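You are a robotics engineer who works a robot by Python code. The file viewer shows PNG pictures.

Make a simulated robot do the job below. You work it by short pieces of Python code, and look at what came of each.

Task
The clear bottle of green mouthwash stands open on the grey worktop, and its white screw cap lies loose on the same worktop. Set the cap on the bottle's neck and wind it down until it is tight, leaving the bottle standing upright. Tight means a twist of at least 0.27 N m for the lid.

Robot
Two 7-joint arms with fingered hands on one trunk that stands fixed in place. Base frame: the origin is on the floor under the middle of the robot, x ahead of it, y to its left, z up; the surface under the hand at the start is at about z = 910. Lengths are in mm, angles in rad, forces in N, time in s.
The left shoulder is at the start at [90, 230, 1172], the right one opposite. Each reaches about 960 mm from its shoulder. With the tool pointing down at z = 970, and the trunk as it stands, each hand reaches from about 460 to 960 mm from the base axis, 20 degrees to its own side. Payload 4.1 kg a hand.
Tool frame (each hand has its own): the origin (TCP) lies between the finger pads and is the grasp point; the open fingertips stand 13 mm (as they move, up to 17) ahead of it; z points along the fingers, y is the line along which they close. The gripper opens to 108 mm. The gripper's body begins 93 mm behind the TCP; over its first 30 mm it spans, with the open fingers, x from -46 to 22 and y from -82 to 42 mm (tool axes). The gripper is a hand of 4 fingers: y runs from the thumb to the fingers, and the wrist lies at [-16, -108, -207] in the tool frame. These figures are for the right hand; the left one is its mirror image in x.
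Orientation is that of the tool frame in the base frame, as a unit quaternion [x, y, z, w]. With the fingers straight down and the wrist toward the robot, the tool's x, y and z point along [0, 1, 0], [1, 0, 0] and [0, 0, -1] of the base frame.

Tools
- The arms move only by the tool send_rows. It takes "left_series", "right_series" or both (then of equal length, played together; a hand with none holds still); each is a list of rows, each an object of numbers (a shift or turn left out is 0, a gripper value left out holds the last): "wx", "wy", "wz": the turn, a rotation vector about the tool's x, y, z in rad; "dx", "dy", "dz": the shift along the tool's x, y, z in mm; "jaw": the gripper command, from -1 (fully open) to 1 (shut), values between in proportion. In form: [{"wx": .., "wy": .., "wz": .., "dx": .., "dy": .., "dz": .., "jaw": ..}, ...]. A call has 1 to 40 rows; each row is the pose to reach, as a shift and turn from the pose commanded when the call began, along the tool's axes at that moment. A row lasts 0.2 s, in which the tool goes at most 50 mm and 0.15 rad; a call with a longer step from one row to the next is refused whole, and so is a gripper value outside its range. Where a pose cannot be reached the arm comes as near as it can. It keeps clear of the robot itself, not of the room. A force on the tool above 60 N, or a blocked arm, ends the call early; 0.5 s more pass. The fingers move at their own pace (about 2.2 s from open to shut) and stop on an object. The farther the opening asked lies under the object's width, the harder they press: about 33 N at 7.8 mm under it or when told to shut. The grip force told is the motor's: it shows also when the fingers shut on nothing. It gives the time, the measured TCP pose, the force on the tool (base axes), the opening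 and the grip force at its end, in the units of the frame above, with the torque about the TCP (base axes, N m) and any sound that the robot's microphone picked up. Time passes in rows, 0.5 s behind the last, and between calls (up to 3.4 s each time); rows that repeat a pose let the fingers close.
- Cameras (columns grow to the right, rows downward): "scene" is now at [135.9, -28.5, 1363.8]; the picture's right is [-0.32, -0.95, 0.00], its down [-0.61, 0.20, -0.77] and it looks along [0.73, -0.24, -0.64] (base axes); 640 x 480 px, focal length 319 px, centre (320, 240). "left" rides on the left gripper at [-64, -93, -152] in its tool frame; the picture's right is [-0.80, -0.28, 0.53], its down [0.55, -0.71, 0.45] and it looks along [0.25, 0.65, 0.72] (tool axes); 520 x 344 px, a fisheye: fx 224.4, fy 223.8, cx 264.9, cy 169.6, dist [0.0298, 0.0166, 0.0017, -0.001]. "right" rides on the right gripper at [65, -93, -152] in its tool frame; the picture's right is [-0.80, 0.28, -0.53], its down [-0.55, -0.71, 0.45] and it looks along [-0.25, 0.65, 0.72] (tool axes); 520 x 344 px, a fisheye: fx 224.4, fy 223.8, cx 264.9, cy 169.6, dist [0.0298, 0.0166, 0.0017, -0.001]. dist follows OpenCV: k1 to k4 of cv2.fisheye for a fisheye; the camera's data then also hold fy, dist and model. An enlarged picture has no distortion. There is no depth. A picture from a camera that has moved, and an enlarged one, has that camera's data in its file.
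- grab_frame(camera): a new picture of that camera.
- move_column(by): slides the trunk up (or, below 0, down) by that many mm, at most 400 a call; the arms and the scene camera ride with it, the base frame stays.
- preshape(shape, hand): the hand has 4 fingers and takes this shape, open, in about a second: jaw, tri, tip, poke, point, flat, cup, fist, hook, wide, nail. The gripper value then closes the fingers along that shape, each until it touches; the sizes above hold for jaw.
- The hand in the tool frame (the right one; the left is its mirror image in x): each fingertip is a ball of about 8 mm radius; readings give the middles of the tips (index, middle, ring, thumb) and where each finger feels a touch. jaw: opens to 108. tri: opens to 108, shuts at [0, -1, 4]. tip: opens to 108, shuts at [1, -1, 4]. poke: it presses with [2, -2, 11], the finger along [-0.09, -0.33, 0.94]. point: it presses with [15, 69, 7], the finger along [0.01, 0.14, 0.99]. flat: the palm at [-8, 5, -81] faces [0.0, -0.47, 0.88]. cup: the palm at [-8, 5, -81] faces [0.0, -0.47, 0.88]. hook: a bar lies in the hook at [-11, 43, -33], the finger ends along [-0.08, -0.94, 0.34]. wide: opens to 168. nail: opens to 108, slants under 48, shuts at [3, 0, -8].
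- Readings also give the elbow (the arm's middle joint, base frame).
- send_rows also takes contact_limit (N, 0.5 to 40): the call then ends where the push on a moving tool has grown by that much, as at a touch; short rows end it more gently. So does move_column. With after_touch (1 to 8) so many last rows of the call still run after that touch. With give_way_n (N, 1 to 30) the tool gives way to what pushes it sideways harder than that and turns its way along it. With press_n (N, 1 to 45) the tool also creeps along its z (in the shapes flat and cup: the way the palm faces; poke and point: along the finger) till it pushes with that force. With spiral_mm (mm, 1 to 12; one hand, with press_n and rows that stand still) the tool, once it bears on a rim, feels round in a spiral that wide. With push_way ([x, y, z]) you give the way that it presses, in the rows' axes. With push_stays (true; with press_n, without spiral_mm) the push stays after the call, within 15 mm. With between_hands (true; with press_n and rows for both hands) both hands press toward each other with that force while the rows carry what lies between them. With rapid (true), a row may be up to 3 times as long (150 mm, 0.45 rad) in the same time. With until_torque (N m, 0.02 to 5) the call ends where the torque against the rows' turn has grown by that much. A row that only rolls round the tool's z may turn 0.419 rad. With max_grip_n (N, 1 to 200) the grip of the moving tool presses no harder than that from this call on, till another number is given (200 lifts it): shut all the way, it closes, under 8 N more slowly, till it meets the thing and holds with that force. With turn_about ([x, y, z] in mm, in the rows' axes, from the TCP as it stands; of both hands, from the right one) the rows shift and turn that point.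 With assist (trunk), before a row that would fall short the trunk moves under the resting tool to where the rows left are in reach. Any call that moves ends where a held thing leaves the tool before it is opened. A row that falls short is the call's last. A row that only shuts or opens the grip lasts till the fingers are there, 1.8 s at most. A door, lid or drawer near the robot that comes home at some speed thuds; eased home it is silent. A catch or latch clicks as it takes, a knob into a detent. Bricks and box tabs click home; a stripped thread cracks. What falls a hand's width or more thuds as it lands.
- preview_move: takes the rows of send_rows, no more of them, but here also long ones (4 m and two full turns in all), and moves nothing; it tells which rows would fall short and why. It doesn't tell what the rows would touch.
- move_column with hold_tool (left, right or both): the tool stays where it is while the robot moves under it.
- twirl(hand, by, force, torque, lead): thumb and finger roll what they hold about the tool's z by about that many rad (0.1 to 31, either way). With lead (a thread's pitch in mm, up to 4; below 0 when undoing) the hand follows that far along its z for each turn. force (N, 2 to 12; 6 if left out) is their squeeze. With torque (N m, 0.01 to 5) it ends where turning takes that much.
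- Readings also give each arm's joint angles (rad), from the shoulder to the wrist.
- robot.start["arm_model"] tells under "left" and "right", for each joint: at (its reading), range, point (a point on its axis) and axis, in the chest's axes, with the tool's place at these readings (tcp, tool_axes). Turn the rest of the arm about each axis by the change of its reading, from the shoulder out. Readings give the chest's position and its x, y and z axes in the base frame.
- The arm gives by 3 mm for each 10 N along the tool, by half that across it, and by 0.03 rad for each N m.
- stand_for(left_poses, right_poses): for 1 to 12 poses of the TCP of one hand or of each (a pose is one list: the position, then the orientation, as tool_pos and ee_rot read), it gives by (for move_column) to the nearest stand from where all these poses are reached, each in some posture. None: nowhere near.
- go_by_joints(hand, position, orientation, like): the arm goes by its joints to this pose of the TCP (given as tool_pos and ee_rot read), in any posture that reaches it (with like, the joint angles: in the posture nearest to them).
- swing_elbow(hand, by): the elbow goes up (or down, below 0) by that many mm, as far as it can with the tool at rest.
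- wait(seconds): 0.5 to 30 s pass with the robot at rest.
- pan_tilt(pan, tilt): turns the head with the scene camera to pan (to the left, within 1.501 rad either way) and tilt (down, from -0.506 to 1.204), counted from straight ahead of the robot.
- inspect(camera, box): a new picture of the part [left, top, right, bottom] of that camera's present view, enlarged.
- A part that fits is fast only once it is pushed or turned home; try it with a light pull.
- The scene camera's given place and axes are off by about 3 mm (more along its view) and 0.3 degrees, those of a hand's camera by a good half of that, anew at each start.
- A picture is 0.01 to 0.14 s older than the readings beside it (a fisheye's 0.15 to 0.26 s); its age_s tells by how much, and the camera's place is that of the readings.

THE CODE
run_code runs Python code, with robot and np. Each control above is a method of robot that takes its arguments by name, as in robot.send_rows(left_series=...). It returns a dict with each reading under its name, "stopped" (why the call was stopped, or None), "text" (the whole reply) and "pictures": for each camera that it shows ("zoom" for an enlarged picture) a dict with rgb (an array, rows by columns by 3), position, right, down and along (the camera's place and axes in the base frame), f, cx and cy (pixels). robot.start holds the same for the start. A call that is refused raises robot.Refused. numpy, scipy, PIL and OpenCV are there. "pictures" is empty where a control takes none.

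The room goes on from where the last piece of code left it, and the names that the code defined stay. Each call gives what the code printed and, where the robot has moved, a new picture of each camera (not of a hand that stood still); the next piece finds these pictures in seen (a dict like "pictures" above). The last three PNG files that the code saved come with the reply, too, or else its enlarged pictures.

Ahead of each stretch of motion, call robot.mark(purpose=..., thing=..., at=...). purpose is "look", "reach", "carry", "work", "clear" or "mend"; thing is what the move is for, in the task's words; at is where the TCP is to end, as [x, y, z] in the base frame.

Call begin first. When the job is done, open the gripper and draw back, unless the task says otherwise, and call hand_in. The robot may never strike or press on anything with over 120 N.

Request:
begin()

```text
The code runs in /workdir/runs/start0.
t: 0.0
left_tool_pos: [545.7, 77.6, 1259.1]
left_ee_rot: [0.706, 0.708, 0.0, -0.001]
left_contact_force: [0.0, -0.2, -0.9]
left_torque: [0.0, 0.01, -0.02]
left_opening: 107.5
left_finger_force: 0.0
left_shape: jaw
left_fingertips: [[-9.2, 60.8, 4.0], [10.2, 60.7, 4.8], [27.3, 62.3, -0.2], [6.6, -61.2, 2.2]]
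left_joint angles: [1.974, 0.998, -1.091, 1.686, -1.6, 1.702, -2.012]
left_elbow: [370.8, 404.4, 1369.3]
right_tool_pos: [486.6, -328.0, 1252.5]
right_ee_rot: [0.707, 0.707, 0.0, -0.001]
right_contact_force: [0.1, 0.2, 0.0]
right_torque: [0.0, -0.03, 0.0]
right_opening: 107.6
right_finger_force: 0.1
right_shape: jaw
right_fingertips: [[9.3, 61.0, 3.7], [-10.0, 62.8, 3.5], [-28.1, 61.7, -0.4], [-7.4, -61.2, 1.9]]
right_joint angles: [1.318, 1.473, -0.353, 1.85, -1.576, 1.859, -2.454]
right_elbow: [252.8, -568.1, 1252.6]
trunk travel left (down, up): [-650.0, 290.0]
chest position: [4.8, -1.6, 1143.6]
chest axes: [[1.0, 0.0004, -0.0036], [-0.0004, 1.0, 0.001], [0.0036, -0.001, 1.0]]
head pan, tilt: [-0.323, 0.691]
at 0 s; pictures: scene, right, left
```

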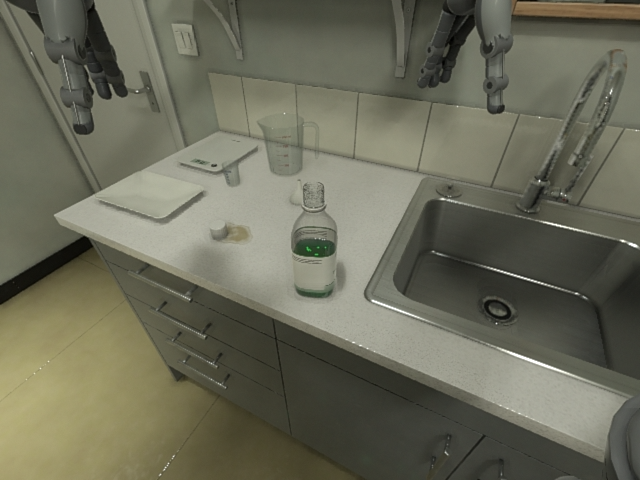

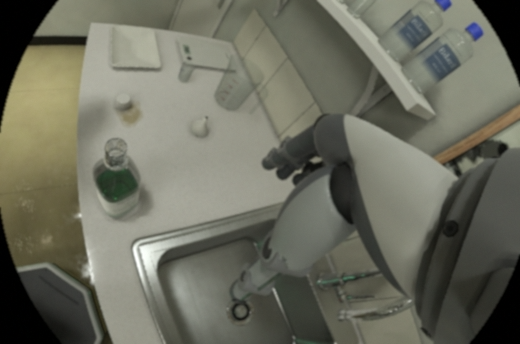

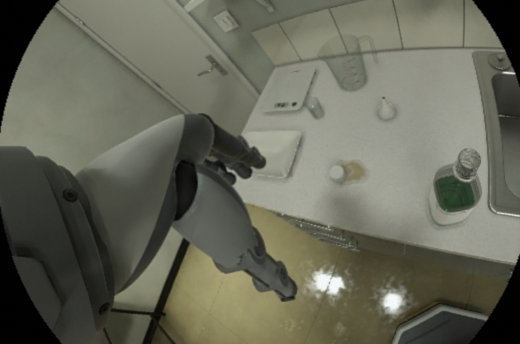

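```python
import json
from PIL import Image
def show(k,v,d=0):
    if isinstance(v,dict):
        print(' '*d+k+':')
        for kk,vv in v.items(): show(kk,vv,d+2)
    elif isinstance(v,np.ndarray) and v.size>20: print(' '*d+k, v.shape)
    else: print(' '*d+k, v)
for k,v in robot.start.items():
    if k!='text': show(k,v)
z1=robot.inspect(camera='scene',box=[260,165,380,305])
z2=robot.inspect(camera='scene',box=[185,200,265,260])
show('z1',z1)
```

```text
stopped None
t 0.0
left_tool_pos [545.7, 77.6, 1259.1]
left_ee_rot [0.706, 0.708, 0.0, -0.001]
left_contact_force [0.0, -0.2, -0.9]
left_torque [0.0, 0.01, -0.02]
left_opening 107.5
left_finger_force 0.0
left_shape jaw
left_fingertips [[-9.2, 60.8, 4.0], [10.2, 60.7, 4.8], [27.3, 62.3, -0.2], [6.6, -61.2, 2.2]]
left_joint angles [1.974, 0.998, -1.091, 1.686, -1.6, 1.702, -2.012]
left_elbow [370.8, 404.4, 1369.3]
right_tool_pos [486.6, -328.0, 1252.5]
right_ee_rot [0.707, 0.707, 0.0, -0.001]
right_contact_force [0.1, 0.2, 0.0]
right_torque [0.0, -0.03, 0.0]
right_opening 107.6
right_finger_force 0.1
right_shape jaw
right_fingertips [[9.3, 61.0, 3.7], [-10.0, 62.8, 3.5], [-28.1, 61.7, -0.4], [-7.4, -61.2, 1.9]]
right_joint angles [1.318, 1.473, -0.353, 1.85, -1.576, 1.859, -2.454]
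right_elbow [252.8, -568.1, 1252.6]
trunk travel left (down, up) [-650.0, 290.0]
chest position [4.8, -1.6, 1143.6]
chest axes [[1.0, 0.0004, -0.0036], [-0.0004, 1.0, 0.001], [0.0036, -0.001, 1.0]]
head pan, tilt [-0.323, 0.691]
pictures:
  scene:
    position [ 135.9  -28.5 1363.8]
    right [-3.170e-01 -9.484e-01  2.000e-04]
    down [-0.6072  0.2028 -0.7682]
    along [ 0.7286 -0.2436 -0.6402]
    f 319.3
    cx 320.0
    cy 240.0
    age_s 0.045
    rgb (480, 640, 3)
  right:
    position [ 394.2 -264.4 1402.5]
    right [ 0.2838 -0.7989  0.5303]
    down [-0.7068 -0.5481 -0.4473]
    along [ 0.6479 -0.2479 -0.7203]
    f 224.4
    cx 264.9
    cy 169.6
    fy 223.8
    dist [ 0.0298  0.0166  0.0017 -0.001 ]
    model fisheye
    age_s 0.189
    rgb (344, 520, 3)
  left:
    position [ 453.5   13.8 1410.5]
    right [-0.2801 -0.7982 -0.5334]
    down [-0.707   0.5474 -0.4478]
    along [ 0.6494  0.2516 -0.7176]
    f 224.4
    cx 264.9
    cy 169.6
    fy 223.8
    dist [ 0.0298  0.0166  0.0017 -0.001 ]
    model fisheye
    age_s 0.194
    rgb (344, 520, 3)
arm_model:
  left:
    at [1.97449, 0.9978, -1.09135, 1.68634, -1.60117, 1.70187, -2.01167]
    range [[-1.15192, 2.96706], [-0.40143, 2.56563], [-2.56563, 2.56563], [0.03491, 2.51327], [-2.86234, 2.86234], [-2.00713, 2.00713], [-3.00197, 3.00197]]
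    point [[65.8, 166.8, 0.4], [85.7, 231.5, 29.3], [166.5, 291.9, 84.4], [365.6, 406.2, 226.1], [416.2, 325.0, 281.0], [427.3, 96.0, 326.6], [460.7, 96.0, 282.9]]
    axis [[0.0011, -0.9556, -0.2945], [-0.396, -0.2709, 0.8774], [-0.7029, -0.5254, -0.4794], [0.6239, -0.1317, -0.7703], [-0.2583, 0.8955, -0.3623], [0.7183, 0.4289, 0.5478], [-0.6067, 0.0006, 0.795]]
    slides [False, False, False, False, False, False, False]
    tcp [536.9, 79.6, 120.3]
    tool_axes [[-0.0016, 1.0, -0.002], [1.0, 0.0016, 0.0061], [0.0061, -0.0019, -1.0]]
  right:
    at [1.3179, 1.47341, -0.35308, 1.84953, -1.57586, 1.85825, -2.45463]
    range [[-1.15192, 2.96706], [-0.40143, 2.56563], [-2.56563, 2.56563], [0.03491, 2.51327], [-2.86234, 2.86234], [-2.00713, 2.00713], [-3.00197, 3.00197]]
    point [[65.8, -164.5, 0.7], [86.8, -233.2, 16.4], [129.8, -337.7, 37.4], [247.1, -569.6, 110.0], [307.2, -529.6, 193.3], [367.9, -342.5, 319.6], [401.3, -342.5, 275.9]]
    axis [[-0.0011, -0.955, 0.2965], [-0.2468, -0.2871, -0.9256], [0.3741, -0.9093, 0.1823], [-0.7535, -0.1834, 0.6314], [0.4169, 0.6093, 0.6745], [-0.5046, 0.7724, -0.3858], [0.6068, -0.0006, -0.7949]]
    slides [False, False, False, False, False, False, False]
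    tcp [477.4, -326.4, 113.3]
    tool_axes [[-0.0006, 1.0, -0.0012], [1.0, 0.0006, 0.0062], [0.0062, -0.0012, -1.0]]
z1:
  stopped None
  text 3.43 times; it has an f, cx and cy of its own
  3.43 times; it has an f, cx and cy of its own 
  pictures:
    zoom:
      position [ 135.9  -28.5 1363.8]
      right [-3.170e-01 -9.484e-01  2.000e-04]
      down [-0.6072  0.2028 -0.7682]
      along [ 0.7286 -0.2436 -0.6402]
      f 1094.7
      cx 320.0
      cy 257.1
      age_s 0.045
      rgb (480, 640, 3)
at 0 s; pictures: 002_zoom.png, 003_zoom.png
```

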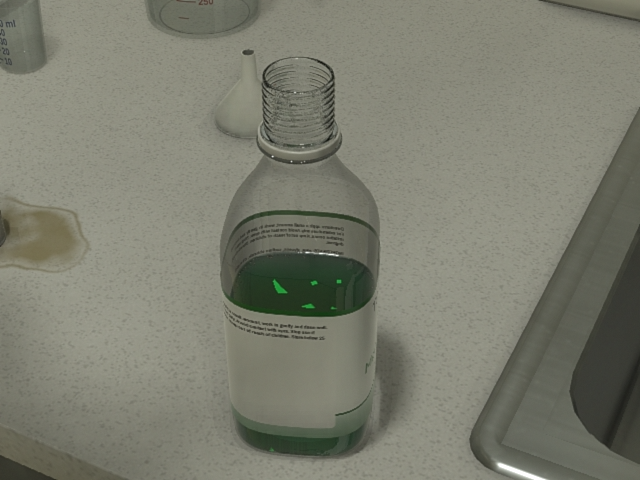

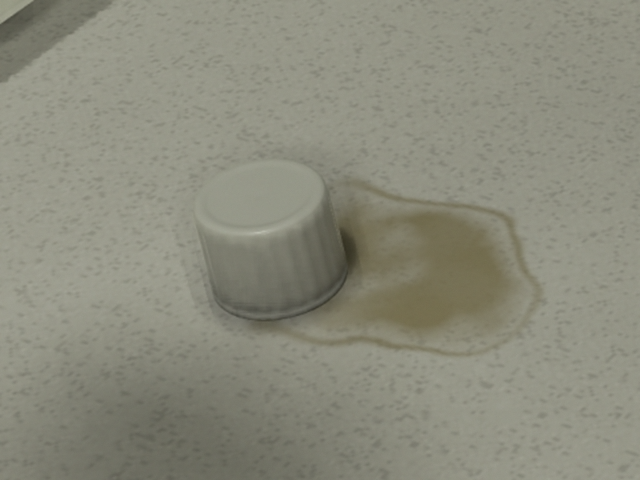

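```python
Z={}
Z['s_b']=z1['pictures']['zoom']; Z['s_c']=z2['pictures']['zoom']
Z['l_b']=robot.inspect(camera='left',box=[410,135,510,235])['pictures']['zoom']
Z['r_b']=robot.inspect(camera='right',box=[70,125,170,225])['pictures']['zoom']
Z['l_c']=robot.inspect(camera='left',box=[310,150,370,195])['pictures']['zoom']
for k in Z: show(k,Z[k])
```

```text
s_b:
  position [ 135.9  -28.5 1363.8]
  right [-3.170e-01 -9.484e-01  2.000e-04]
  down [-0.6072  0.2028 -0.7682]
  along [ 0.7286 -0.2436 -0.6402]
  f 1094.7
  cx 320.0
  cy 257.1
  age_s 0.045
  rgb (480, 640, 3)
s_c:
  position [ 135.9  -28.5 1363.8]
  right [-3.170e-01 -9.484e-01  2.000e-04]
  down [-0.6072  0.2028 -0.7682]
  along [ 0.7286 -0.2436 -0.6402]
  f 2554.2
  cx 1080.0
  cy 320.0
  age_s 0.045
  rgb (480, 640, 3)
l_b:
  position [ 453.5   13.8 1410.5]
  right [-0.2801 -0.7982 -0.5334]
  down [-0.707   0.5474 -0.4478]
  along [ 0.6494  0.2516 -0.7176]
  f 508.1
  cx -376.8
  cy 201.6
  age_s 0.194
  rgb (520, 520, 3)
r_b:
  position [ 394.2 -264.4 1402.5]
  right [ 0.2838 -0.7989  0.5303]
  down [-0.7068 -0.5481 -0.4473]
  along [ 0.6479 -0.2479 -0.7203]
  f 740.3
  cx 851.1
  cy 235.4
  age_s 0.189
  rgb (520, 520, 3)
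l_c:
  position [ 453.5   13.8 1410.5]
  right [-0.2801 -0.7982 -0.5334]
  down [-0.707   0.5474 -0.4478]
  along [ 0.6494  0.2516 -0.7176]
  f 1731.4
  cx -352.5
  cy 235.7
  age_s 0.194
  rgb (520, 520, 3)
at 0 s; pictures: 004_zoom.png, 005_zoom.png, 006_zoom.png
```

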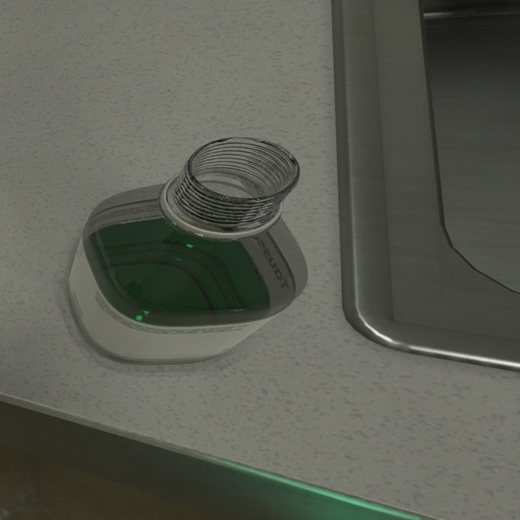

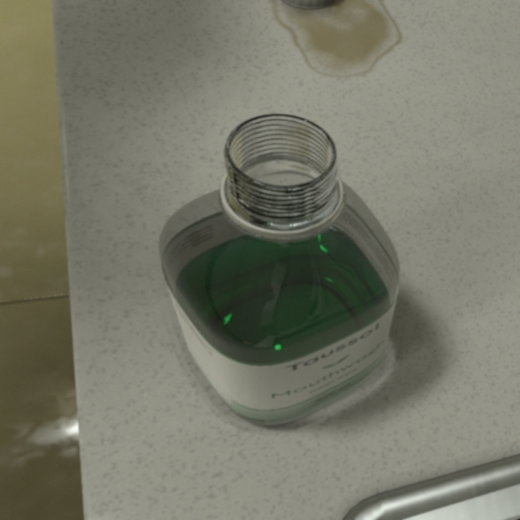

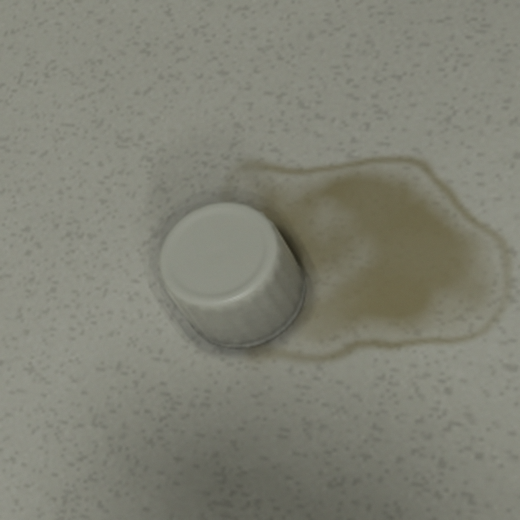

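```python
Z['r_c']=robot.inspect(camera='right',box=[95,80,155,125])['pictures']['zoom']
Z['s_n']=robot.inspect(camera='scene',box=[280,170,350,225])['pictures']['zoom']
Z['s_w']=robot.inspect(camera='scene',box=[150,100,450,330])['pictures']['zoom']
for k in ['r_c','s_n','s_w']: show(k,Z[k])
```

```text
r_c:
  position [ 394.2 -264.4 1402.5]
  right [ 0.2838 -0.7989  0.5303]
  down [-0.7068 -0.5481 -0.4473]
  along [ 0.6479 -0.2479 -0.7203]
  f 1192.6
  cx 1157.9
  cy 696.0
  age_s 0.189
  rgb (520, 520, 3)
s_n:
  position [ 135.9  -28.5 1363.8]
  right [-3.170e-01 -9.484e-01  2.000e-04]
  down [-0.6072  0.2028 -0.7682]
  along [ 0.7286 -0.2436 -0.6402]
  f 2786.4
  cx 363.6
  cy 610.9
  age_s 0.045
  rgb (480, 640, 3)
s_w:
  position [ 135.9  -28.5 1363.8]
  right [-3.170e-01 -9.484e-01  2.000e-04]
  down [-0.6072  0.2028 -0.7682]
  along [ 0.7286 -0.2436 -0.6402]
  f 666.3
  cx 361.7
  cy 292.2
  age_s 0.045
  rgb (480, 640, 3)
at 0 s; pictures: 007_zoom.png, 008_zoom.png, 009_zoom.png
```

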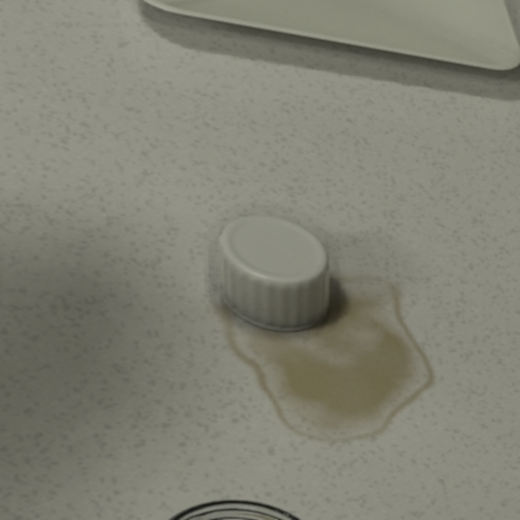

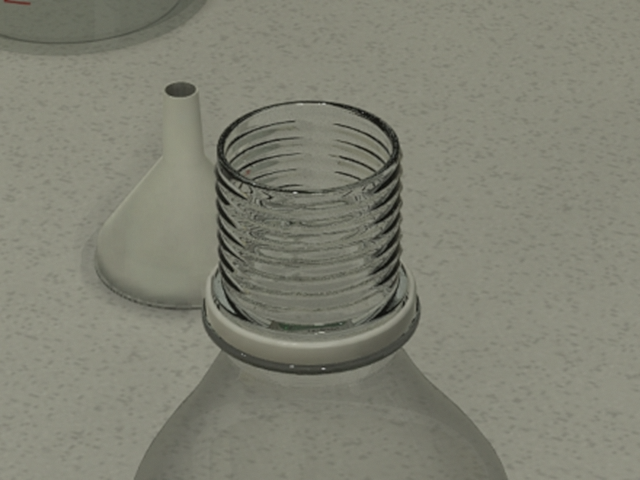

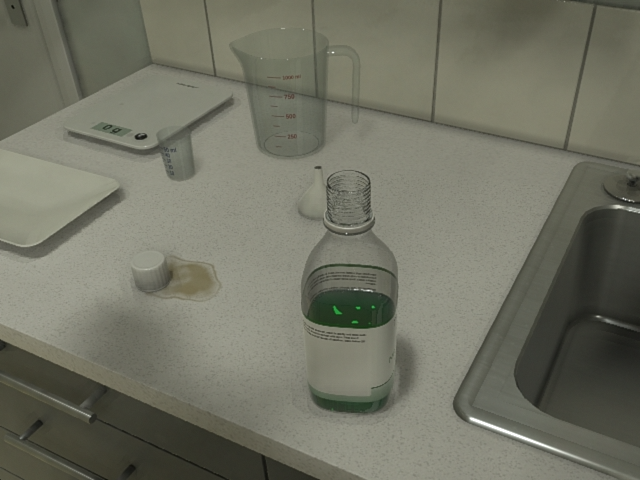

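```python
import cv2
from scipy.optimize import least_squares
from scipy.spatial.transform import Rotation as Rot
np.set_printoptions(precision=2,suppress=True)
def ray(p,u,v):
    if p.get('model')=='fisheye':
        K=np.array([[p['f'],0,p['cx']],[0,p['fy'],p['cy']],[0,0,1.]])
        x,y=cv2.fisheye.undistortPoints(np.array([[[u,v]]],float),K,np.array(p['dist'],float)).ravel()
    else: x,y=(u-p['cx'])/p['f'],(v-p['cy'])/p['f']
    d=x*np.array(p['right'])+y*np.array(p['down'])+np.array(p['along'])
    return np.array(p['position'],float),d/np.linalg.norm(d)
def proj(p,X):
    X=np.atleast_2d(X)-np.array(p['position'])
    c=np.stack([X@np.array(p['right']),X@np.array(p['down']),X@np.array(p['along'])],1)
    if p.get('model')=='fisheye':
        r=np.hypot(c[:,0],c[:,1]); th=np.arctan2(r,c[:,2]); k=p['dist']
        td=th*(1+k[0]*th**2+k[1]*th**4+k[2]*th**6+k[3]*th**8)
        return np.stack([p['f']*td*c[:,0]/r+p['cx'],p['fy']*td*c[:,1]/r+p['cy']],1)
    return np.stack([p['f']*c[:,0]/c[:,2]+p['cx'],p['f']*c[:,1]/c[:,2]+p['cy']],1)
def tri(obs):
    A=np.zeros((3,3));b=np.zeros(3);rs=[ray(*o) for o in obs]
    for o,d in rs:
        M=np.eye(3)-np.outer(d,d);A+=M;b+=M@o
    X=np.linalg.solve(A,b)
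    return X,[np.linalg.norm(np.cross(X-o,d)) for o,d in rs]
def onz(p,u,v,z):
    o,d=ray(p,u,v); return o+d*(z-o[2])/d[2]
print('neck top',tri([(Z['s_n'],309,146),(Z['l_b'],243,169),(Z['r_b'],281,151)]))
print('cap top',tri([(Z['s_c'],261,194),(Z['l_c'],219,251),(Z['r_c'],274,247)]))
print('stain tip',tri([(Z['s_c'],513,218),(Z['l_c'],425,163),(Z['r_c'],433,378)]))
def circ(c,r,n=60):
    t=np.linspace(0,2*np.pi,n); return np.stack([c[0]+r*np.cos(t),c[1]+r*np.sin(t),np.full(n,c[2])],1)
def fitc(p,pts,z):
    P=np.array([onz(p,u,v,z) for u,v in pts])[:,:2]
    s=least_squares(lambda q:np.hypot(*(P-q[:2]).T)-q[2],[*P.mean(0),15]);return s.x,np.abs(s.fun).max()
for z in [1075,1080,1085,1090]:
  print(z,fitc(Z['s_n'],[(217,148),(309,100),(400,148),(309,193),(240,180),(375,180)],z),fitc(Z['l_b'],[(186,168),(243,137),(300,171),(245,202)],z),fitc(Z['r_b'],[(224,150),(278,114),(337,155),(282,191)],z))
```

```text
neck top (array([ 529.33, -150.76, 1121.  ]), [np.float64(1.607919591631572), np.float64(0.9783180069695785), np.float64(2.0130332511365467)])
cap top (array([743.34,   8.34, 936.83]), [np.float64(1.7311647795910676), np.float64(1.868121805204337), np.float64(2.021633149563086)])
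stain tip (array([750.82, -57.84, 907.23]), [np.float64(1.751825186544805), np.float64(2.018365393336368), np.float64(0.6935567415622894)])
1075 (array([ 607.59, -174.43,   18.59]), np.float64(0.39779317316895657)) (array([ 542.61, -175.33,   18.35]), np.float64(0.06802490126039373)) (array([ 549.21, -134.38,   18.42]), np.float64(0.040756721413092833))
1080 (array([ 599.42, -171.9 ,   18.27]), np.float64(0.39090617236377767)) (array([ 541.28, -172.52,   18.08]), np.float64(0.06701111730746945)) (array([ 546.84, -136.37,   18.14]), np.float64(0.04013448137819253))
1085 (array([ 591.26, -169.38,   17.95]), np.float64(0.38401917154437726)) (array([ 539.95, -169.7 ,   17.81]), np.float64(0.06599733338390834)) (array([ 544.47, -138.35,   17.86]), np.float64(0.03951224130740982))
1090 (array([ 583.09, -166.85,   17.63]), np.float64(0.3771321705819055)) (array([ 538.63, -166.88,   17.53]), np.float64(0.06498354942149476)) (array([ 542.11, -140.34,   17.58]), np.float64(0.03889000131286835))
at 0 s; pictures: none, as the robot has not moved
```

```python
Z['s_body']=robot.inspect(camera='scene',box=[275,215,355,305])['pictures']['zoom']
def ortho(p,c,z,half=70,s=4):
    n=int(2*half*s); g=(np.arange(n)-n/2)/s
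    Y,X=np.meshgrid(c[1]-g,c[0]-g)
    uv=proj(p,np.stack([X.ravel(),Y.ravel(),np.full(n*n,z)],1)).astype(np.float32)
    im=cv2.remap(p['rgb'],uv[:,0].reshape(n,n),uv[:,1].reshape(n,n),cv2.INTER_CUBIC)
    im=np.clip(im.astype(float)*1.4,0,255).astype(np.uint8)
    for k in range(-half//10*10,half+1,10):
        a=int(n/2+k*s)
        for j in range(-half//10*10,half+1,10):
            cv2.circle(im,(a,int(n/2+j*s)),1,(255,0,0) if (k or j) else (255,255,0),-1)
    return im
c=(529,-151)
for i,z in enumerate([1000,1010,1020]):
    Image.fromarray(np.hstack([ortho(Z[k],c,z,60,4) for k in ['s_b','l_b','r_b']])).save(f'o{i}.png')
for k,top,bot in [('s_c',[(195,212),(262,160),(326,188),(255,230)],[(213,295),(240,316),(275,320),(320,305),(347,268)]),('l_c',[(161,258),(222,203),(277,245),(215,300)],[(195,330),(235,348),(275,335),(304,290)]),('r_c',[(220,240),(262,214),(328,260),(285,281)],[(225,305),(255,326),(290,331),(325,316)])]:
    print(k,fitc(Z[k],top,936),fitc(Z[k],bot,910))
```

```text
s_c (array([746.67,   7.57,  17.15]), np.float64(0.8333275248229945)) (array([741.67,   7.72,  18.52]), np.float64(0.2835570833581258))
l_c (array([744.82,  10.33,  17.04]), np.float64(0.4947556771343784)) (array([743.07,  11.3 ,  18.7 ]), np.float64(0.23516868908875566))
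r_c (array([741.78,   7.04,  17.79]), np.float64(0.23929264978970366)) (array([739.26,   5.6 ,  18.99]), np.float64(0.20603363658394613))
at 0 s; pictures: o0.png, o1.png, o2.png
```

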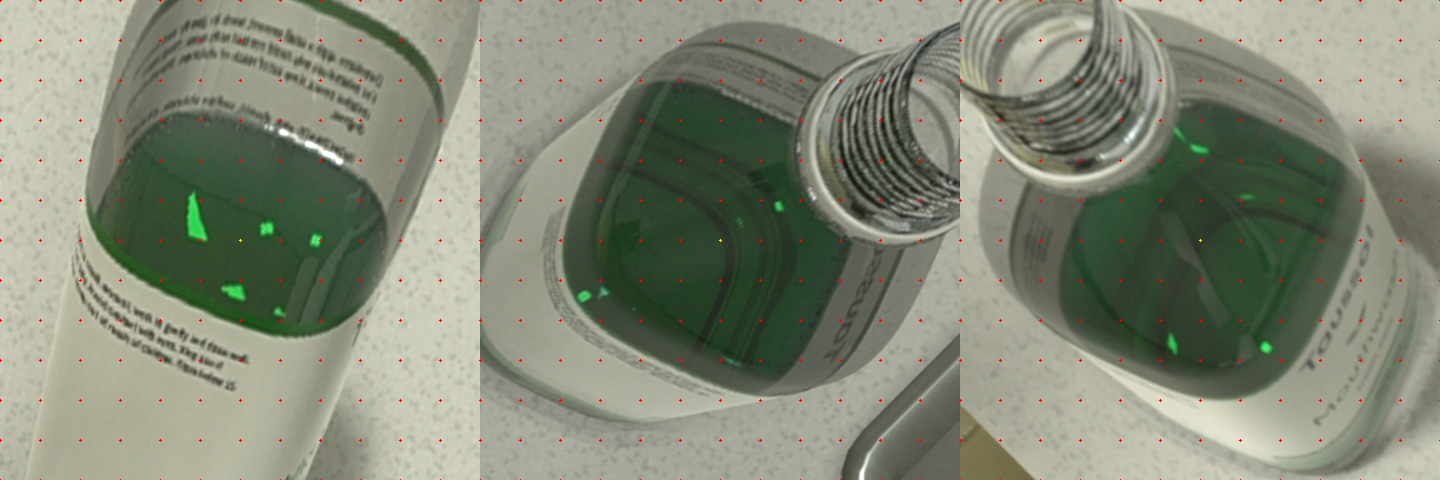

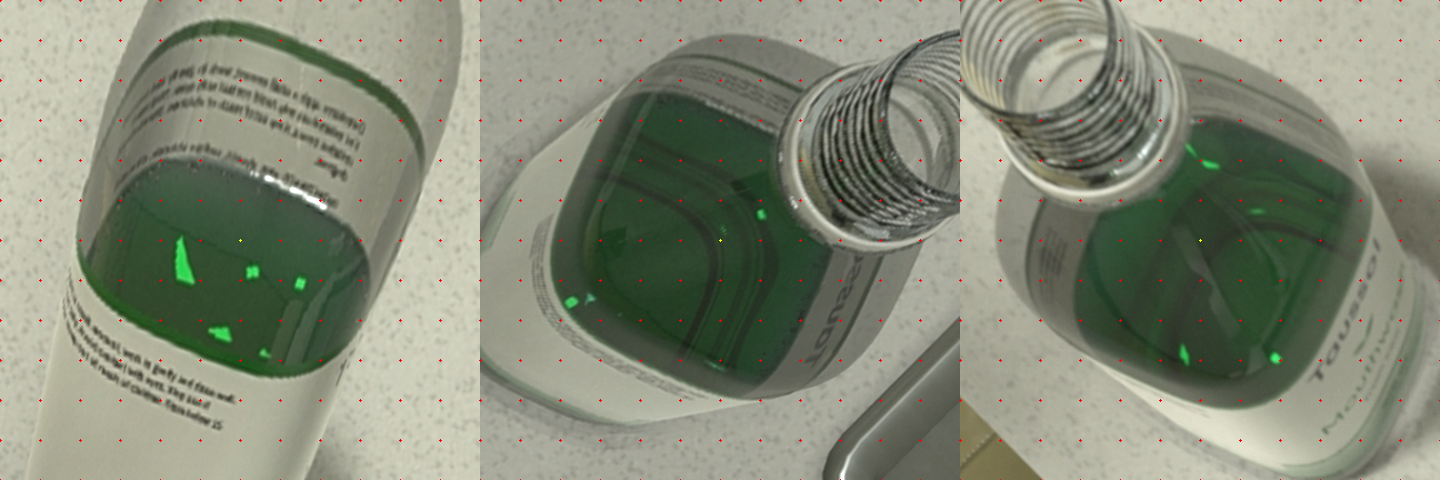

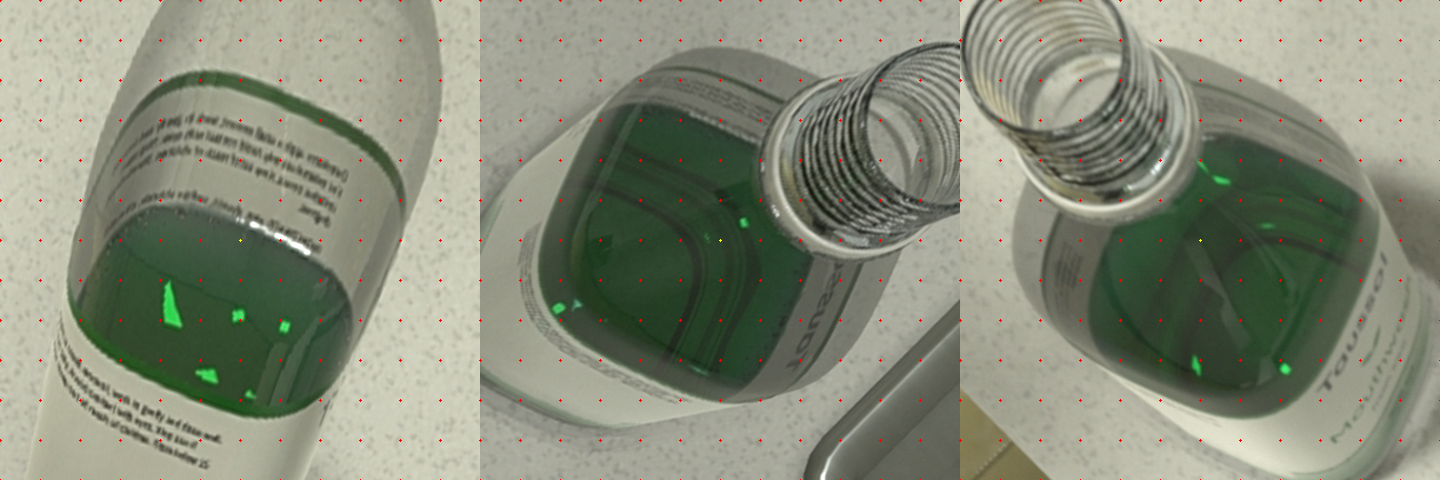

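```python
import inspect as _i
try: print(_i.signature(robot.mark), robot.mark.__doc__)
except Exception as e: print(e)
S=robot.start
def Rdown(h):
    h=np.radians(h); y=np.array([np.cos(h),np.sin(h),0]); z=np.array([0,0,-1.]); return np.stack([np.cross(y,z),y,z],1)
def Rside(h,tilt):
    h=np.radians(h);t=np.radians(tilt); y=np.array([np.cos(h),np.sin(h),0]); z0=np.array([-np.sin(h),np.cos(h),0]); z=z0*np.cos(t)+np.array([0,0,-np.sin(t)]); return np.stack([np.cross(y,z),y,z],1)
cmd={s:(np.array(S[s+'_tool_pos']),Rot.from_quat(S[s+'_ee_rot']).as_matrix()) for s in ['left','right']}
def row(base,p,R,jaw=None):
    p0,R0=base; d=R0.T@(np.array(p)-p0); w=Rot.from_matrix(R0.T@R).as_rotvec()
    r=dict(dx=d[0],dy=d[1],dz=d[2],wx=w[0],wy=w[1],wz=w[2])
    if jaw is not None: r['jaw']=jaw
    return {k:float(v) for k,v in r.items()}
NECK=np.array([529,-151,1121.]); CAP=np.array([743,8.5,936.])
for h0 in [0,30,60]:
    rows=[row(cmd['left'],CAP+[0,0,60],Rdown(h0)),row(cmd['left'],CAP+[0,0,-5],Rdown(h0)),row(cmd['left'],[700,-20,1160],Rdown(h0)),row(cmd['left'],NECK+[0,0,40],Rdown(h0)),row(cmd['left'],NECK+[0,0,0],Rdown(h0))]
    hs=list(range(h0-15,-166,-15))
    rows+=[row(cmd['left'],NECK,Rdown(h)) for h in hs]
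    print(h0,hs); print(robot.preview_move(left_series=rows)['text'])
B=np.array([529,-151,985.])
for tilt in [0,15,30]:
    R=Rside(-24,tilt)
    rows=[row(cmd['right'],B-R[:,2]*110+[0,0,30],R),row(cmd['right'],B,R)]
    print(tilt,robot.preview_move(right_series=rows)['text'])
```

```text
(**given) None
0 [-15, -30, -45, -60, -75, -90, -105, -120, -135, -150, -165]
left hand would fall short: row 10, 11, 12, 13, 14, 15, 16 (row 10: joint 7 at its end (1 is at the shoulder); short by 1.0 mm and 0.087 rad; another posture of the arm reaches the last pose; with assist the robot looks for a place from which the rows are in reach)
left fingertips at the last pose, as now bent (base frame): [[467.0, -158.0, 1118.0], [471.0, -176.0, 1118.0], [475.0, -194.0, 1122.0], [589.0, -142.0, 1121.0]]
30 [15, 0, -15, -30, -45, -60, -75, -90, -105, -120, -135, -150, -165]
left hand would fall short: row 12, 13, 14, 15, 16, 17, 18 (row 12: joint 7 at its end (1 is at the shoulder); short by 0.0 mm and 0.087 rad; another posture of the arm reaches the last pose; with assist the robot looks for a place from which the rows are in reach)
left fingertips at the last pose, as now bent (base frame): [[467.0, -158.0, 1118.0], [471.0, -176.0, 1118.0], [475.0, -194.0, 1122.0], [589.0, -142.0, 1121.0]]
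60 [45, 30, 15, 0, -15, -30, -45, -60, -75, -90, -105, -120, -135, -150, -165]
left hand would fall short: row 14, 15, 16, 17, 18, 19, 20 (row 14: joint 7 at its end (1 is at the shoulder); short by 3.0 mm and 0.087 rad; another posture of the arm reaches the last pose; with assist the robot looks for a place from which the rows are in reach)
left fingertips at the last pose, as now bent (base frame): [[467.0, -158.0, 1118.0], [471.0, -176.0, 1118.0], [475.0, -194.0, 1122.0], [589.0, -142.0, 1121.0]]
0 every row is in reach
right fingertips at the last pose, as now bent (base frame): [[585.0, -172.0, 994.0], [586.0, -173.0, 975.0], [585.0, -176.0, 957.0], [473.0, -125.0, 978.0]]
15 every row is in reach
right fingertips at the last pose, as now bent (base frame): [[586.0, -170.0, 993.0], [585.0, -175.0, 975.0], [582.0, -183.0, 958.0], [472.0, -126.0, 978.0]]
30 every row is in reach
right fingertips at the last pose, as now bent (base frame): [[587.0, -169.0, 991.0], [584.0, -178.0, 975.0], [579.0, -189.0, 961.0], [471.0, -128.0, 978.0]]
at 0 s; pictures: scene
```

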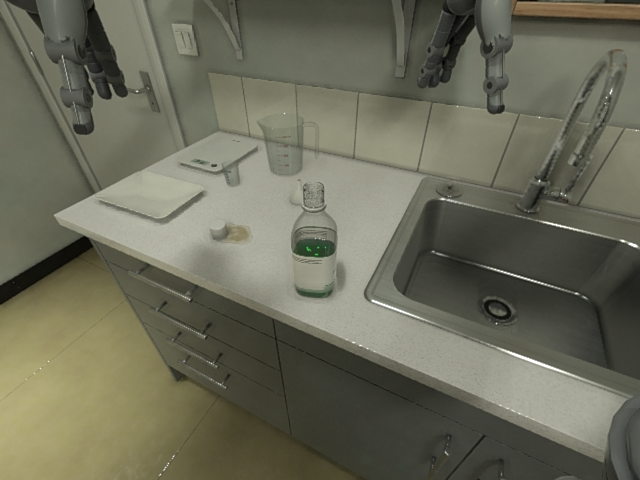

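```python
AM=S['arm_model']; CH=(np.array(S['chest position']),np.array(S['chest axes']).T)
def fk(s,q,ch=None):
    ch=ch or CH
    m=AM[s]; R=np.eye(3); t=np.zeros(3); pts=[]
    for i in range(7):
        a=np.array(m['axis'][i]);a=a/np.linalg.norm(a); p=np.array(m['point'][i]); pts.append(R@p+t)
        Ri=Rot.from_rotvec(a*(q[i]-m['at'][i])).as_matrix()
        t=t+R@(p-Ri@p); R=R@Ri
    P=R@np.array(m['tcp'])+t; Rt=R@np.array(m['tool_axes']).T
    return ch[0]+ch[1]@P, ch[1]@Rt, ch[0]+np.array(pts)@ch[1].T
def ik(s,p,R,q0,w=0.02):
    lo,hi=np.array(AM[s]['range']).T
    def f(q):
        P,Rt,_=fk(s,q); return np.r_[(P-p)/100,Rot.from_matrix(Rt@R.T).as_rotvec()*2,w*(q-q0)]
    r=least_squares(f,np.clip(q0,lo+.05,hi-.05),bounds=(lo+.02,hi-.02)); return r.x,np.linalg.norm(r.fun[:6])
from scipy.spatial.transform import Slerp
def track(s,poses,q,n=8):
    p0,R0,_=fk(s,q)
    for p,R in poses:
        sl=Slerp([0,1],Rot.from_matrix([R0,R]))
        for a in np.linspace(0,1,n+1)[1:]: q,e=ik(s,p0+(p-p0)*a,sl(a).as_matrix(),q)
        print(p,q,round(e,3),'elbow',fk(s,q)[2][3],'wrist',fk(s,q)[2][5]); p0,R0=p,R
    return q
for tilt in [0,15,30]:
    R=Rside(-24,tilt); track('right',[(B-R[:,2]*110+[0,0,30],R),(B,R)],np.array(AM['right']['at']))
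print()
track('left',[(CAP,Rdown(30)),(NECK+[0,0,40],Rdown(60))]+[(NECK,Rdown(h)) for h in range(120,-91,-30)],np.array(AM['left']['at']))
hs=list(range(15,181,15))
rows=[row(cmd['left'],CAP+[0,0,-5],Rdown(20)),row(cmd['left'],NECK+[0,0,40],Rdown(20))]+[row(cmd['left'],NECK,Rdown(h)) for h in hs]
print(hs,robot.preview_move(left_series=rows)['text'])
p=S['pictures']['scene']
for uv in [(55,215),(610,462),(220,131),(430,175),(366,296)]: print(uv,onz(p,*uv,910))
print('funnel',tri([(p,298,180),(S['pictures']['left'],384,97),(S['pictures']['right'],206,117)]))
```

```text
[ 484.26 -251.49 1015.  ] [-0.15  0.39  0.39  2.22 -1.74  0.82 -2.27] 0.0 elbow [  39.75 -395.99  794.29] wrist [ 301.21 -396.54  998.73]
[ 529. -151.  985.] [-0.05  0.21  0.17  2.2  -2.07  0.78 -2.22] 0.0 elbow [  81.25 -325.11  769.5 ] wrist [ 345.96 -296.05  968.71]
[ 485.78 -248.07 1043.47] [-0.05  0.71  0.41  2.33 -1.93  0.96 -1.9 ] 0.0 elbow [  80.28 -499.49  861.13] wrist [ 303.9  -390.54 1081.31]
[ 529. -151.  985.] [ 0.06  0.5   0.11  2.31 -2.3   0.95 -1.85] 0.0 elbow [ 125.17 -424.5   811.34] wrist [ 347.12 -293.48 1022.83]
[ 490.25 -238.03 1070.  ] [ 0.13  1.07  0.32  2.37 -1.97  1.12 -1.61] 0.0 elbow [ 138.89 -578.56  975.46] wrist [ 315.19 -365.22 1159.38]
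[ 529. -151.  985.] [ 0.26  0.82 -0.05  2.38 -2.39  1.15 -1.54] 0.0 elbow [ 192.18 -513.6   901.68] wrist [ 353.94 -278.19 1074.38]

[743.    8.5 936. ] [ 1.63  0.45 -1.4   1.12 -2.08  1.47 -1.59] 0.0 elbow [ 474.46  250.65 1199.52] wrist [ 641.09  -31.63 1142.99]
[ 529. -151. 1161.] [ 2.23  0.18 -1.53  1.   -1.39  1.99 -0.97] 0.0 elbow [ 384.12   86.2  1376.13] wrist [ 460.78 -236.68 1367.99]
[ 529. -151. 1121.] [ 2.4  -0.08 -2.55  0.73 -0.17  1.99 -0.43] 0.076 elbow [ 341.21    6.98 1362.63] wrist [ 561.3  -246.   1329.31]
[ 529. -151. 1121.] [ 2.51 -0.06 -2.46  0.87 -0.4   1.8  -0.86] 0.0 elbow [ 309.5    -0.27 1392.88] wrist [ 512.78 -259.32 1327.99]
[ 529. -151. 1121.] [ 2.62  0.04 -2.33  1.14 -0.62  1.47 -1.16] 0.0 elbow [ 281.56   22.77 1439.34] wrist [ 460.8  -236.71 1327.99]
[ 529. -151. 1121.] [ 2.65  0.19 -2.22  1.38 -0.85  1.14 -1.43] 0.0 elbow [ 274.8    67.22 1473.7 ] wrist [ 427.09 -191.13 1327.99]
[ 529. -151. 1121.] [ 2.6   0.36 -2.13  1.54 -1.05  0.86 -1.74] 0.0 elbow [ 293.57  128.08 1487.37] wrist [ 420.68 -134.82 1327.99]
[ 529. -151. 1121.] [ 2.43  0.53 -1.99  1.61 -1.15  0.68 -2.22] 0.0 elbow [ 341.11  202.06 1465.39] wrist [ 443.28  -82.85 1328.  ]
[ 529. -151. 1121.] [ 2.14  0.64 -1.73  1.57 -1.05  0.7  -2.93] 0.0 elbow [ 403.61  265.78 1393.03] wrist [ 488.84  -49.15 1328.02]
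[ 529. -151. 1121.] [ 1.67  0.55 -1.03  1.62 -1.57  1.15 -2.98] 0.656 elbow [ 466.14  282.4  1238.53] wrist [ 470.16  -39.87 1317.62]
[15, 30, 45, 60, 75, 90, 105, 120, 135, 150, 165, 180] left hand would fall short: row 8, 9, 10, 11, 12, 13, 14 (row 8: the arm would meet the robot's body; short by 1.0 mm and 0.175 rad; another posture of the arm reaches the last pose; with assist the robot looks for a place from which the rows are in reach)
left fingertips at the last pose, as now bent (base frame): [[467.0, -142.0, 1118.0], [467.0, -161.0, 1118.0], [466.0, -179.0, 1122.0], [589.0, -158.0, 1121.0]]
(55, 215) [948.7  384.17 910.  ]
(610, 462) [ 143.06 -401.08  910.  ]
(220, 131) [1378.57  -47.47  910.  ]
(430, 175) [ 832.9  -602.25  910.  ]
(366, 296) [ 473.48 -230.34  910.  ]
funnel (array([ 828.02, -203.32,  965.69]), [np.float64(1.7581809277467528), np.float64(2.1241274228908273), np.float64(3.1432899824760048)])
at 0 s; pictures: scene
```

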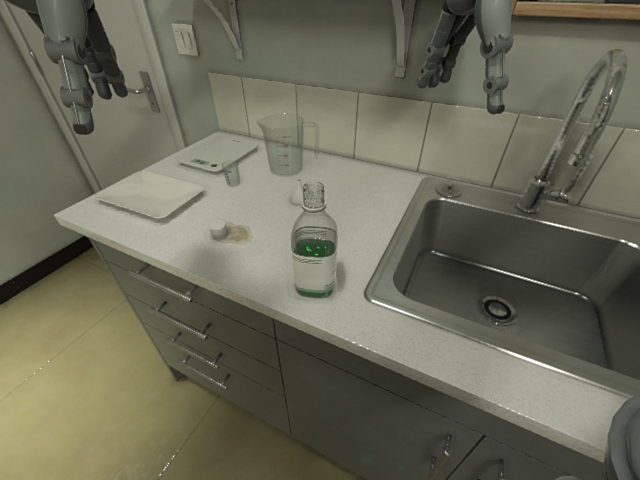

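```python
def ikz(s,p,R,q0,ez,ch=None):
    lo,hi=np.array(AM[s]['range']).T
    def f(q):
        P,Rt,pts=fk(s,q,ch); return np.r_[(P-p)/100,Rot.from_matrix(Rt@R.T).as_rotvec()*2,(pts[3][2]-ez)/1000,0.001*(q-q0)]
    r=least_squares(f,np.clip(q0,lo+.05,hi-.05),bounds=(lo+.02,hi-.02)); return r.x,np.linalg.norm(r.fun[:6])
for dz in [0,120]:
  ch=(CH[0]+[0,0,dz],CH[1])
  for tilt in [20,30,40]:
    R=Rside(-24,tilt); q=np.array([0.26,0.82,-0.05,2.38,-2.39,1.15,-1.54])
    for ez in [950,1020,1090,1160,1230]:
        q,e=ikz('right',B,R,q,ez,ch); pts=fk('right',q,ch)[2]; print(dz,tilt,q,round(e,3),pts[3],pts[5])
R=Rside(-24,30)
r=robot.preview_move(right_series=[row(cmd['right'],B-R[:,2]*110+[0,0,30],R),row(cmd['right'],B,R)])
print({k:v for k,v in r.items() if k!='pictures'})
```

```text
0 20 [ 0.22  1.01 -0.18  2.37 -2.51  0.81 -1.23] 0.0 [ 169.66 -557.19  950.  ] [ 348.79 -289.77 1040.49]
0 20 [ 0.35  1.2  -0.38  2.41 -2.66  0.76 -0.92] 0.0 [ 190.73 -584.6  1020.  ] [ 348.79 -289.78 1040.5 ]
0 20 [ 0.56  1.35 -0.65  2.45 -2.84  0.75 -0.61] 0.001 [ 214.67 -594.41 1087.84] [ 348.86 -289.83 1040.65]
0 20 [ 0.62  1.38 -0.7   2.46 -2.84  0.75 -0.57] 0.029 [ 219.31 -594.88 1102.36] [ 350.3  -290.77 1044.4 ]
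0 20 [ 0.68  1.4  -0.76  2.46 -2.84  0.74 -0.54] 0.057 [ 223.79 -594.76 1116.46] [ 351.65 -291.46 1048.17]
0 30 [ 0.31  0.98 -0.16  2.38 -2.42  1.06 -1.37] 0.0 [ 199.76 -546.97  950.  ] [ 353.94 -278.19 1074.38]
0 30 [ 0.43  1.17 -0.34  2.4  -2.48  0.96 -1.13] 0.0 [ 213.51 -576.53 1020.  ] [ 353.94 -278.2  1074.39]
0 30 [ 0.62  1.32 -0.6   2.43 -2.58  0.89 -0.88] 0.0 [ 230.14 -588.75 1090.  ] [ 353.95 -278.2  1074.4 ]
0 30 [ 0.94  1.43 -0.98  2.47 -2.72  0.85 -0.61] 0.0 [ 249.97 -585.41 1159.99] [ 353.96 -278.2  1074.41]
0 30 [ 1.28  1.46 -1.36  2.49 -2.84  0.85 -0.38] 0.008 [ 267.6  -572.01 1213.93] [ 354.6  -278.3  1075.48]
0 40 [ 0.43  0.92 -0.15  2.39 -2.37  1.32 -1.48] 0.0 [ 237.7  -529.45  950.  ] [ 361.41 -261.41 1105.56]
0 40 [ 0.54  1.12 -0.34  2.39 -2.37  1.19 -1.27] 0.0 [ 245.43 -562.39 1020.  ] [ 361.41 -261.42 1105.57]
0 40 [ 0.71  1.27 -0.58  2.41 -2.41  1.08 -1.07] 0.0 [ 255.02 -577.47 1090.  ] [ 361.42 -261.42 1105.57]
0 40 [ 0.99  1.39 -0.92  2.43 -2.47  0.99 -0.86] 0.0 [ 266.71 -577.22 1160.  ] [ 361.42 -261.42 1105.58]
0 40 [ 1.38  1.43 -1.38  2.45 -2.58  0.92 -0.61] 0.0 [ 281.13 -561.61 1229.99] [ 361.43 -261.42 1105.59]
120 20 [-0.07  0.63 -0.12  2.15 -2.4   0.61 -1.88] 0.0 [  76.91 -461.    950.  ] [ 348.77 -289.75 1040.48]
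120 20 [ 0.05  0.9  -0.33  2.21 -2.71  0.54 -1.33] 0.0 [ 118.52 -532.77 1019.99] [ 348.79 -289.77 1040.48]
120 20 [ 0.12  1.   -0.42  2.24 -2.84  0.54 -1.1 ] 0.014 [ 138.73 -552.48 1050.89] [ 349.81 -291.02 1041.65]
120 20 [ 0.14  1.02 -0.44  2.24 -2.84  0.54 -1.08] 0.036 [ 143.62 -556.69 1058.76] [ 351.47 -292.93 1043.61]
120 20 [ 0.16  1.04 -0.46  2.24 -2.84  0.53 -1.05] 0.059 [ 148.62 -560.69 1066.84] [ 353.15 -294.76 1045.72]
120 30 [-0.    0.62 -0.09  2.22 -2.49  0.88 -1.86] 0.0 [ 101.83 -459.    950.  ] [ 353.93 -278.18 1074.37]
120 30 [ 0.11  0.89 -0.3   2.25 -2.63  0.78 -1.46] 0.0 [ 138.67 -529.02 1020.  ] [ 353.94 -278.19 1074.38]
120 30 [ 0.28  1.09 -0.54  2.3  -2.82  0.75 -1.08] 0.0 [ 180.38 -565.48 1090.  ] [ 353.95 -278.2  1074.39]
120 30 [ 0.34  1.14 -0.61  2.3  -2.84  0.75 -0.99] 0.024 [ 193.33 -571.97 1111.43] [ 355.84 -279.74 1076.82]
120 30 [ 0.39  1.17 -0.66  2.31 -2.84  0.74 -0.95] 0.052 [ 201.25 -575.2  1125.03] [ 358.03 -281.3  1079.79]
120 40 [ 0.08  0.6  -0.09  2.28 -2.56  1.14 -1.87] 0.0 [ 134.76 -452.15  950.  ] [ 361.4  -261.4  1105.56]
120 40 [ 0.19  0.86 -0.29  2.29 -2.61  1.03 -1.55] 0.0 [ 168.06 -521.04 1020.  ] [ 361.4  -261.41 1105.56]
120 40 [ 0.35  1.06 -0.52  2.31 -2.68  0.97 -1.25] 0.0 [ 204.22 -557.12 1090.  ] [ 361.41 -261.42 1105.57]
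120 40 [ 0.59  1.2  -0.82  2.34 -2.79  0.94 -0.95] 0.0 [ 242.86 -570.88 1160.  ] [ 361.42 -261.42 1105.58]
120 40 [ 0.77  1.26 -1.04  2.36 -2.84  0.93 -0.79] 0.017 [ 266.94 -569.85 1202.23] [ 362.84 -261.87 1107.63]
{'stopped': None, 'text': 'every row is in reach\nright fingertips at the last pose, as now bent (base frame): [[587.0, -169.0, 991.0], [584.0, -178.0, 975.0], [579.0, -189.0, 961.0], [471.0, -128.0, 978.0]]', 'every row is in reach': '', 'right fingertips at the last pose, as now bent (base frame)': [[587.0, -169.0, 991.0], [584.0, -178.0, 975.0], [579.0, -189.0, 961.0], [471.0, -128.0, 978.0]]}
at 0 s; pictures: scene
```

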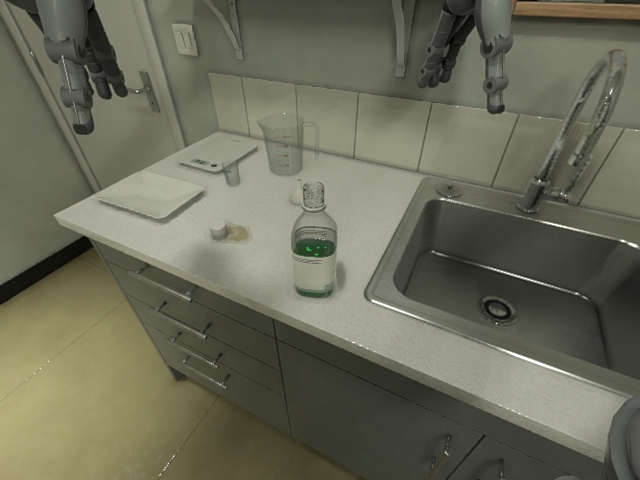

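```python
def jaw(o): return float(np.clip(1-2*o/108,-1,1))
def ease(n): 
    t=np.arange(1,n+1)/n; return 0.5-0.5*np.cos(np.pi*t)
def bez(P,s):
    P=[np.array(p,float) for p in P]
    while len(P)>1: P=[a+(b-a)*s for a,b in zip(P[:-1],P[1:])]
    return P[0]
def path(s,ctrl,R1,j=None,vmax=46,wmax=0.14,nmin=2):
    p0,R0=cmd[s]; sl=Slerp([0,1],Rot.from_matrix([R0,R1]))
    ss=np.linspace(0,1,200); C=np.array([bez([p0]+list(ctrl),a) for a in ss]); L=np.r_[0,np.cumsum(np.linalg.norm(np.diff(C,axis=0),axis=1))]
    ang=np.linalg.norm(Rot.from_matrix(R0.T@R1).as_rotvec())
    for n in range(nmin,41):
        e=ease(n); d=np.diff(np.r_[0,e]).max()
        if d*L[-1]<=vmax and d*ang<=wmax: break
    return [((bez([p0]+list(ctrl),np.interp(a*L[-1],L,ss)) if L[-1]>1e-6 else p0),sl(a).as_matrix(),j) for a in e]
last=None
def pose(r,s): return np.array(r[s+'_tool_pos']),Rot.from_quat(r[s+'_ee_rot']).as_matrix()
def brief(r,s):
    print('t',r['t'],'stopped',r['stopped'])
    print('\n'.join(l for l in r['text'].split('\n') if not l.startswith(('right_' if s=='left' else 'left_','t:','trunk','chest axes','head'))))
def go(s,poses,**kw):
    global last
    rows=[row(cmd[s],*p) for p in poses]
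    r=robot.send_rows(**{s+'_series':rows},**kw); last=r
    if r['stopped'] or 'press_n' in kw or 'give_way_n' in kw: cmd[s]=pose(r,s)
    else: cmd[s]=(np.array(poses[-1][0]),poses[-1][1])
    brief(r,s); print('err',pose(r,s)[0]-poses[-1][0],Rot.from_matrix(pose(r,s)[1]@poses[-1][1].T).as_rotvec().round(4).tolist())
    return r
RB=Rside(-24,30); z0=np.array([-np.sin(np.radians(-24)),np.cos(np.radians(-24)),0])
BG=np.array([529,-151,988.])-z0*7
pre=BG-z0*90+[0,0,55]
P=path('right',[pre-z0*30+[0,0,70],pre],RB)
print(len(P),robot.preview_move(right_series=[row(cmd['right'],*p) for p in P])['text'])
robot.mark(purpose='reach',thing='bottle of mouthwash',at=BG.round(1).tolist())
r=go('right',P)
```

```text
13 every row is in reach
right fingertips at the last pose, as now bent (base frame): [[547.0, -257.0, 1049.0], [544.0, -266.0, 1033.0], [539.0, -278.0, 1019.0], [432.0, -217.0, 1036.0]]
t 3.7 stopped None
right_tool_pos: [487.1, -240.3, 1043.5]
right_ee_rot: [0.726, 0.472, 0.419, -0.272]
right_contact_force: [-0.4, -0.3, -0.3]
right_torque: [-0.01, 0.0, -0.02]
right_opening: 107.6
right_finger_force: 0.2
right_shape: jaw
right_fingertips: [[9.3, 61.0, 3.7], [-10.0, 62.8, 3.5], [-28.1, 61.7, -0.4], [-7.4, -61.2, 1.9]]
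right_joint angles: [0.019, 1.243, 0.241, 2.382, -2.019, 0.885, -1.511]
right_elbow: [106.3, -603.8, 1028.5]
right joints allow a turn about the tool's z of: [5.934, -2.793]
chest position: [3.8, -0.1, 1143.8]
err [-2.45 -0.69  0.5 ] [-0.0009, -0.0003, 0.0007]
at 4 s; pictures: scene, right
```

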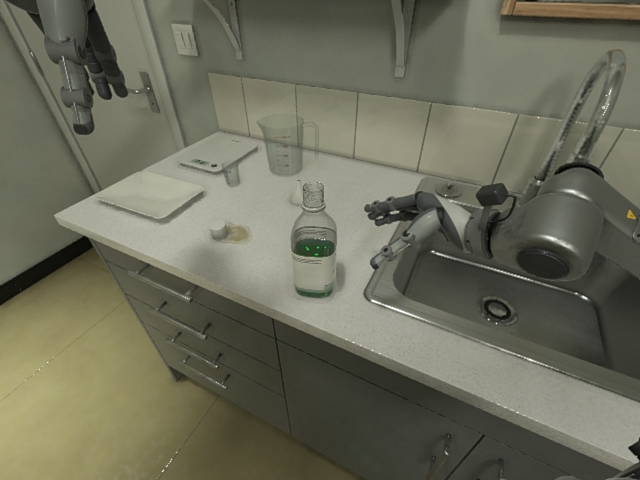

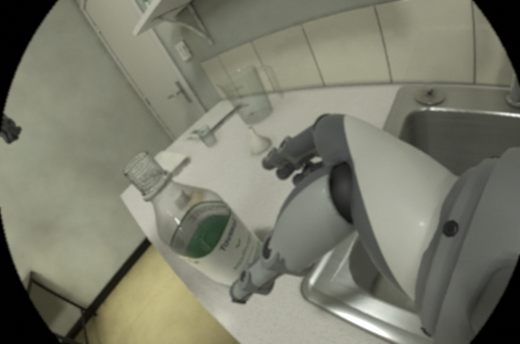

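```python
q=np.array(r['right_joint angles']); print(fk('right',q)[0],fk('right',q)[2][3])
track('right',[(BG,RB)],q)
Z['r2_n']=robot.inspect(camera='right',box=[110,135,190,215])['pictures']['zoom']
Z['r2_b']=robot.inspect(camera='right',box=[110,140,290,320])['pictures']['zoom']
def sq(c,z,a=38,b=38,h=-24,n=3.5):
    t=np.linspace(0,2*np.pi,80); x=a*np.sign(np.cos(t))*np.abs(np.cos(t))**(2/n); y=b*np.sign(np.sin(t))*np.abs(np.sin(t))**(2/n); h=np.radians(h)
    return np.stack([c[0]+x*np.cos(h)-y*np.sin(h),c[1]+x*np.sin(h)+y*np.cos(h),np.full(80,z)],1)
def draw(p,curves,name=None,gain=1.3):
    im=np.ascontiguousarray(np.clip(p['rgb']*gain,0,255).astype(np.uint8))
    for C in curves:
        for u,v in proj(p,C):
            if abs(u)<5000 and abs(v)<5000: cv2.circle(im,(int(round(u)),int(round(v))),1,(255,0,0),-1)
    if name: Image.fromarray(im).save(name)
    return im
cs=[circ(NECK,15.6),sq(NECK,1019),sq(NECK,930)]
draw(Z['r2_n'],cs,'a.png');draw(Z['r2_b'],cs,'b.png');draw(Z['s_b'],cs,'c.png');
```

```text
[ 486.11 -238.77 1046.62] [ 106.07 -604.35 1028.3 ]
[ 526.15 -157.39  988.  ] [ 0.29  0.97 -0.11  2.39 -2.39  1.06 -1.41] 0.0 elbow [ 192.24 -546.46  944.77] wrist [ 351.09 -284.59 1077.38]
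at 4 s; pictures: a.png, b.png, c.png
```

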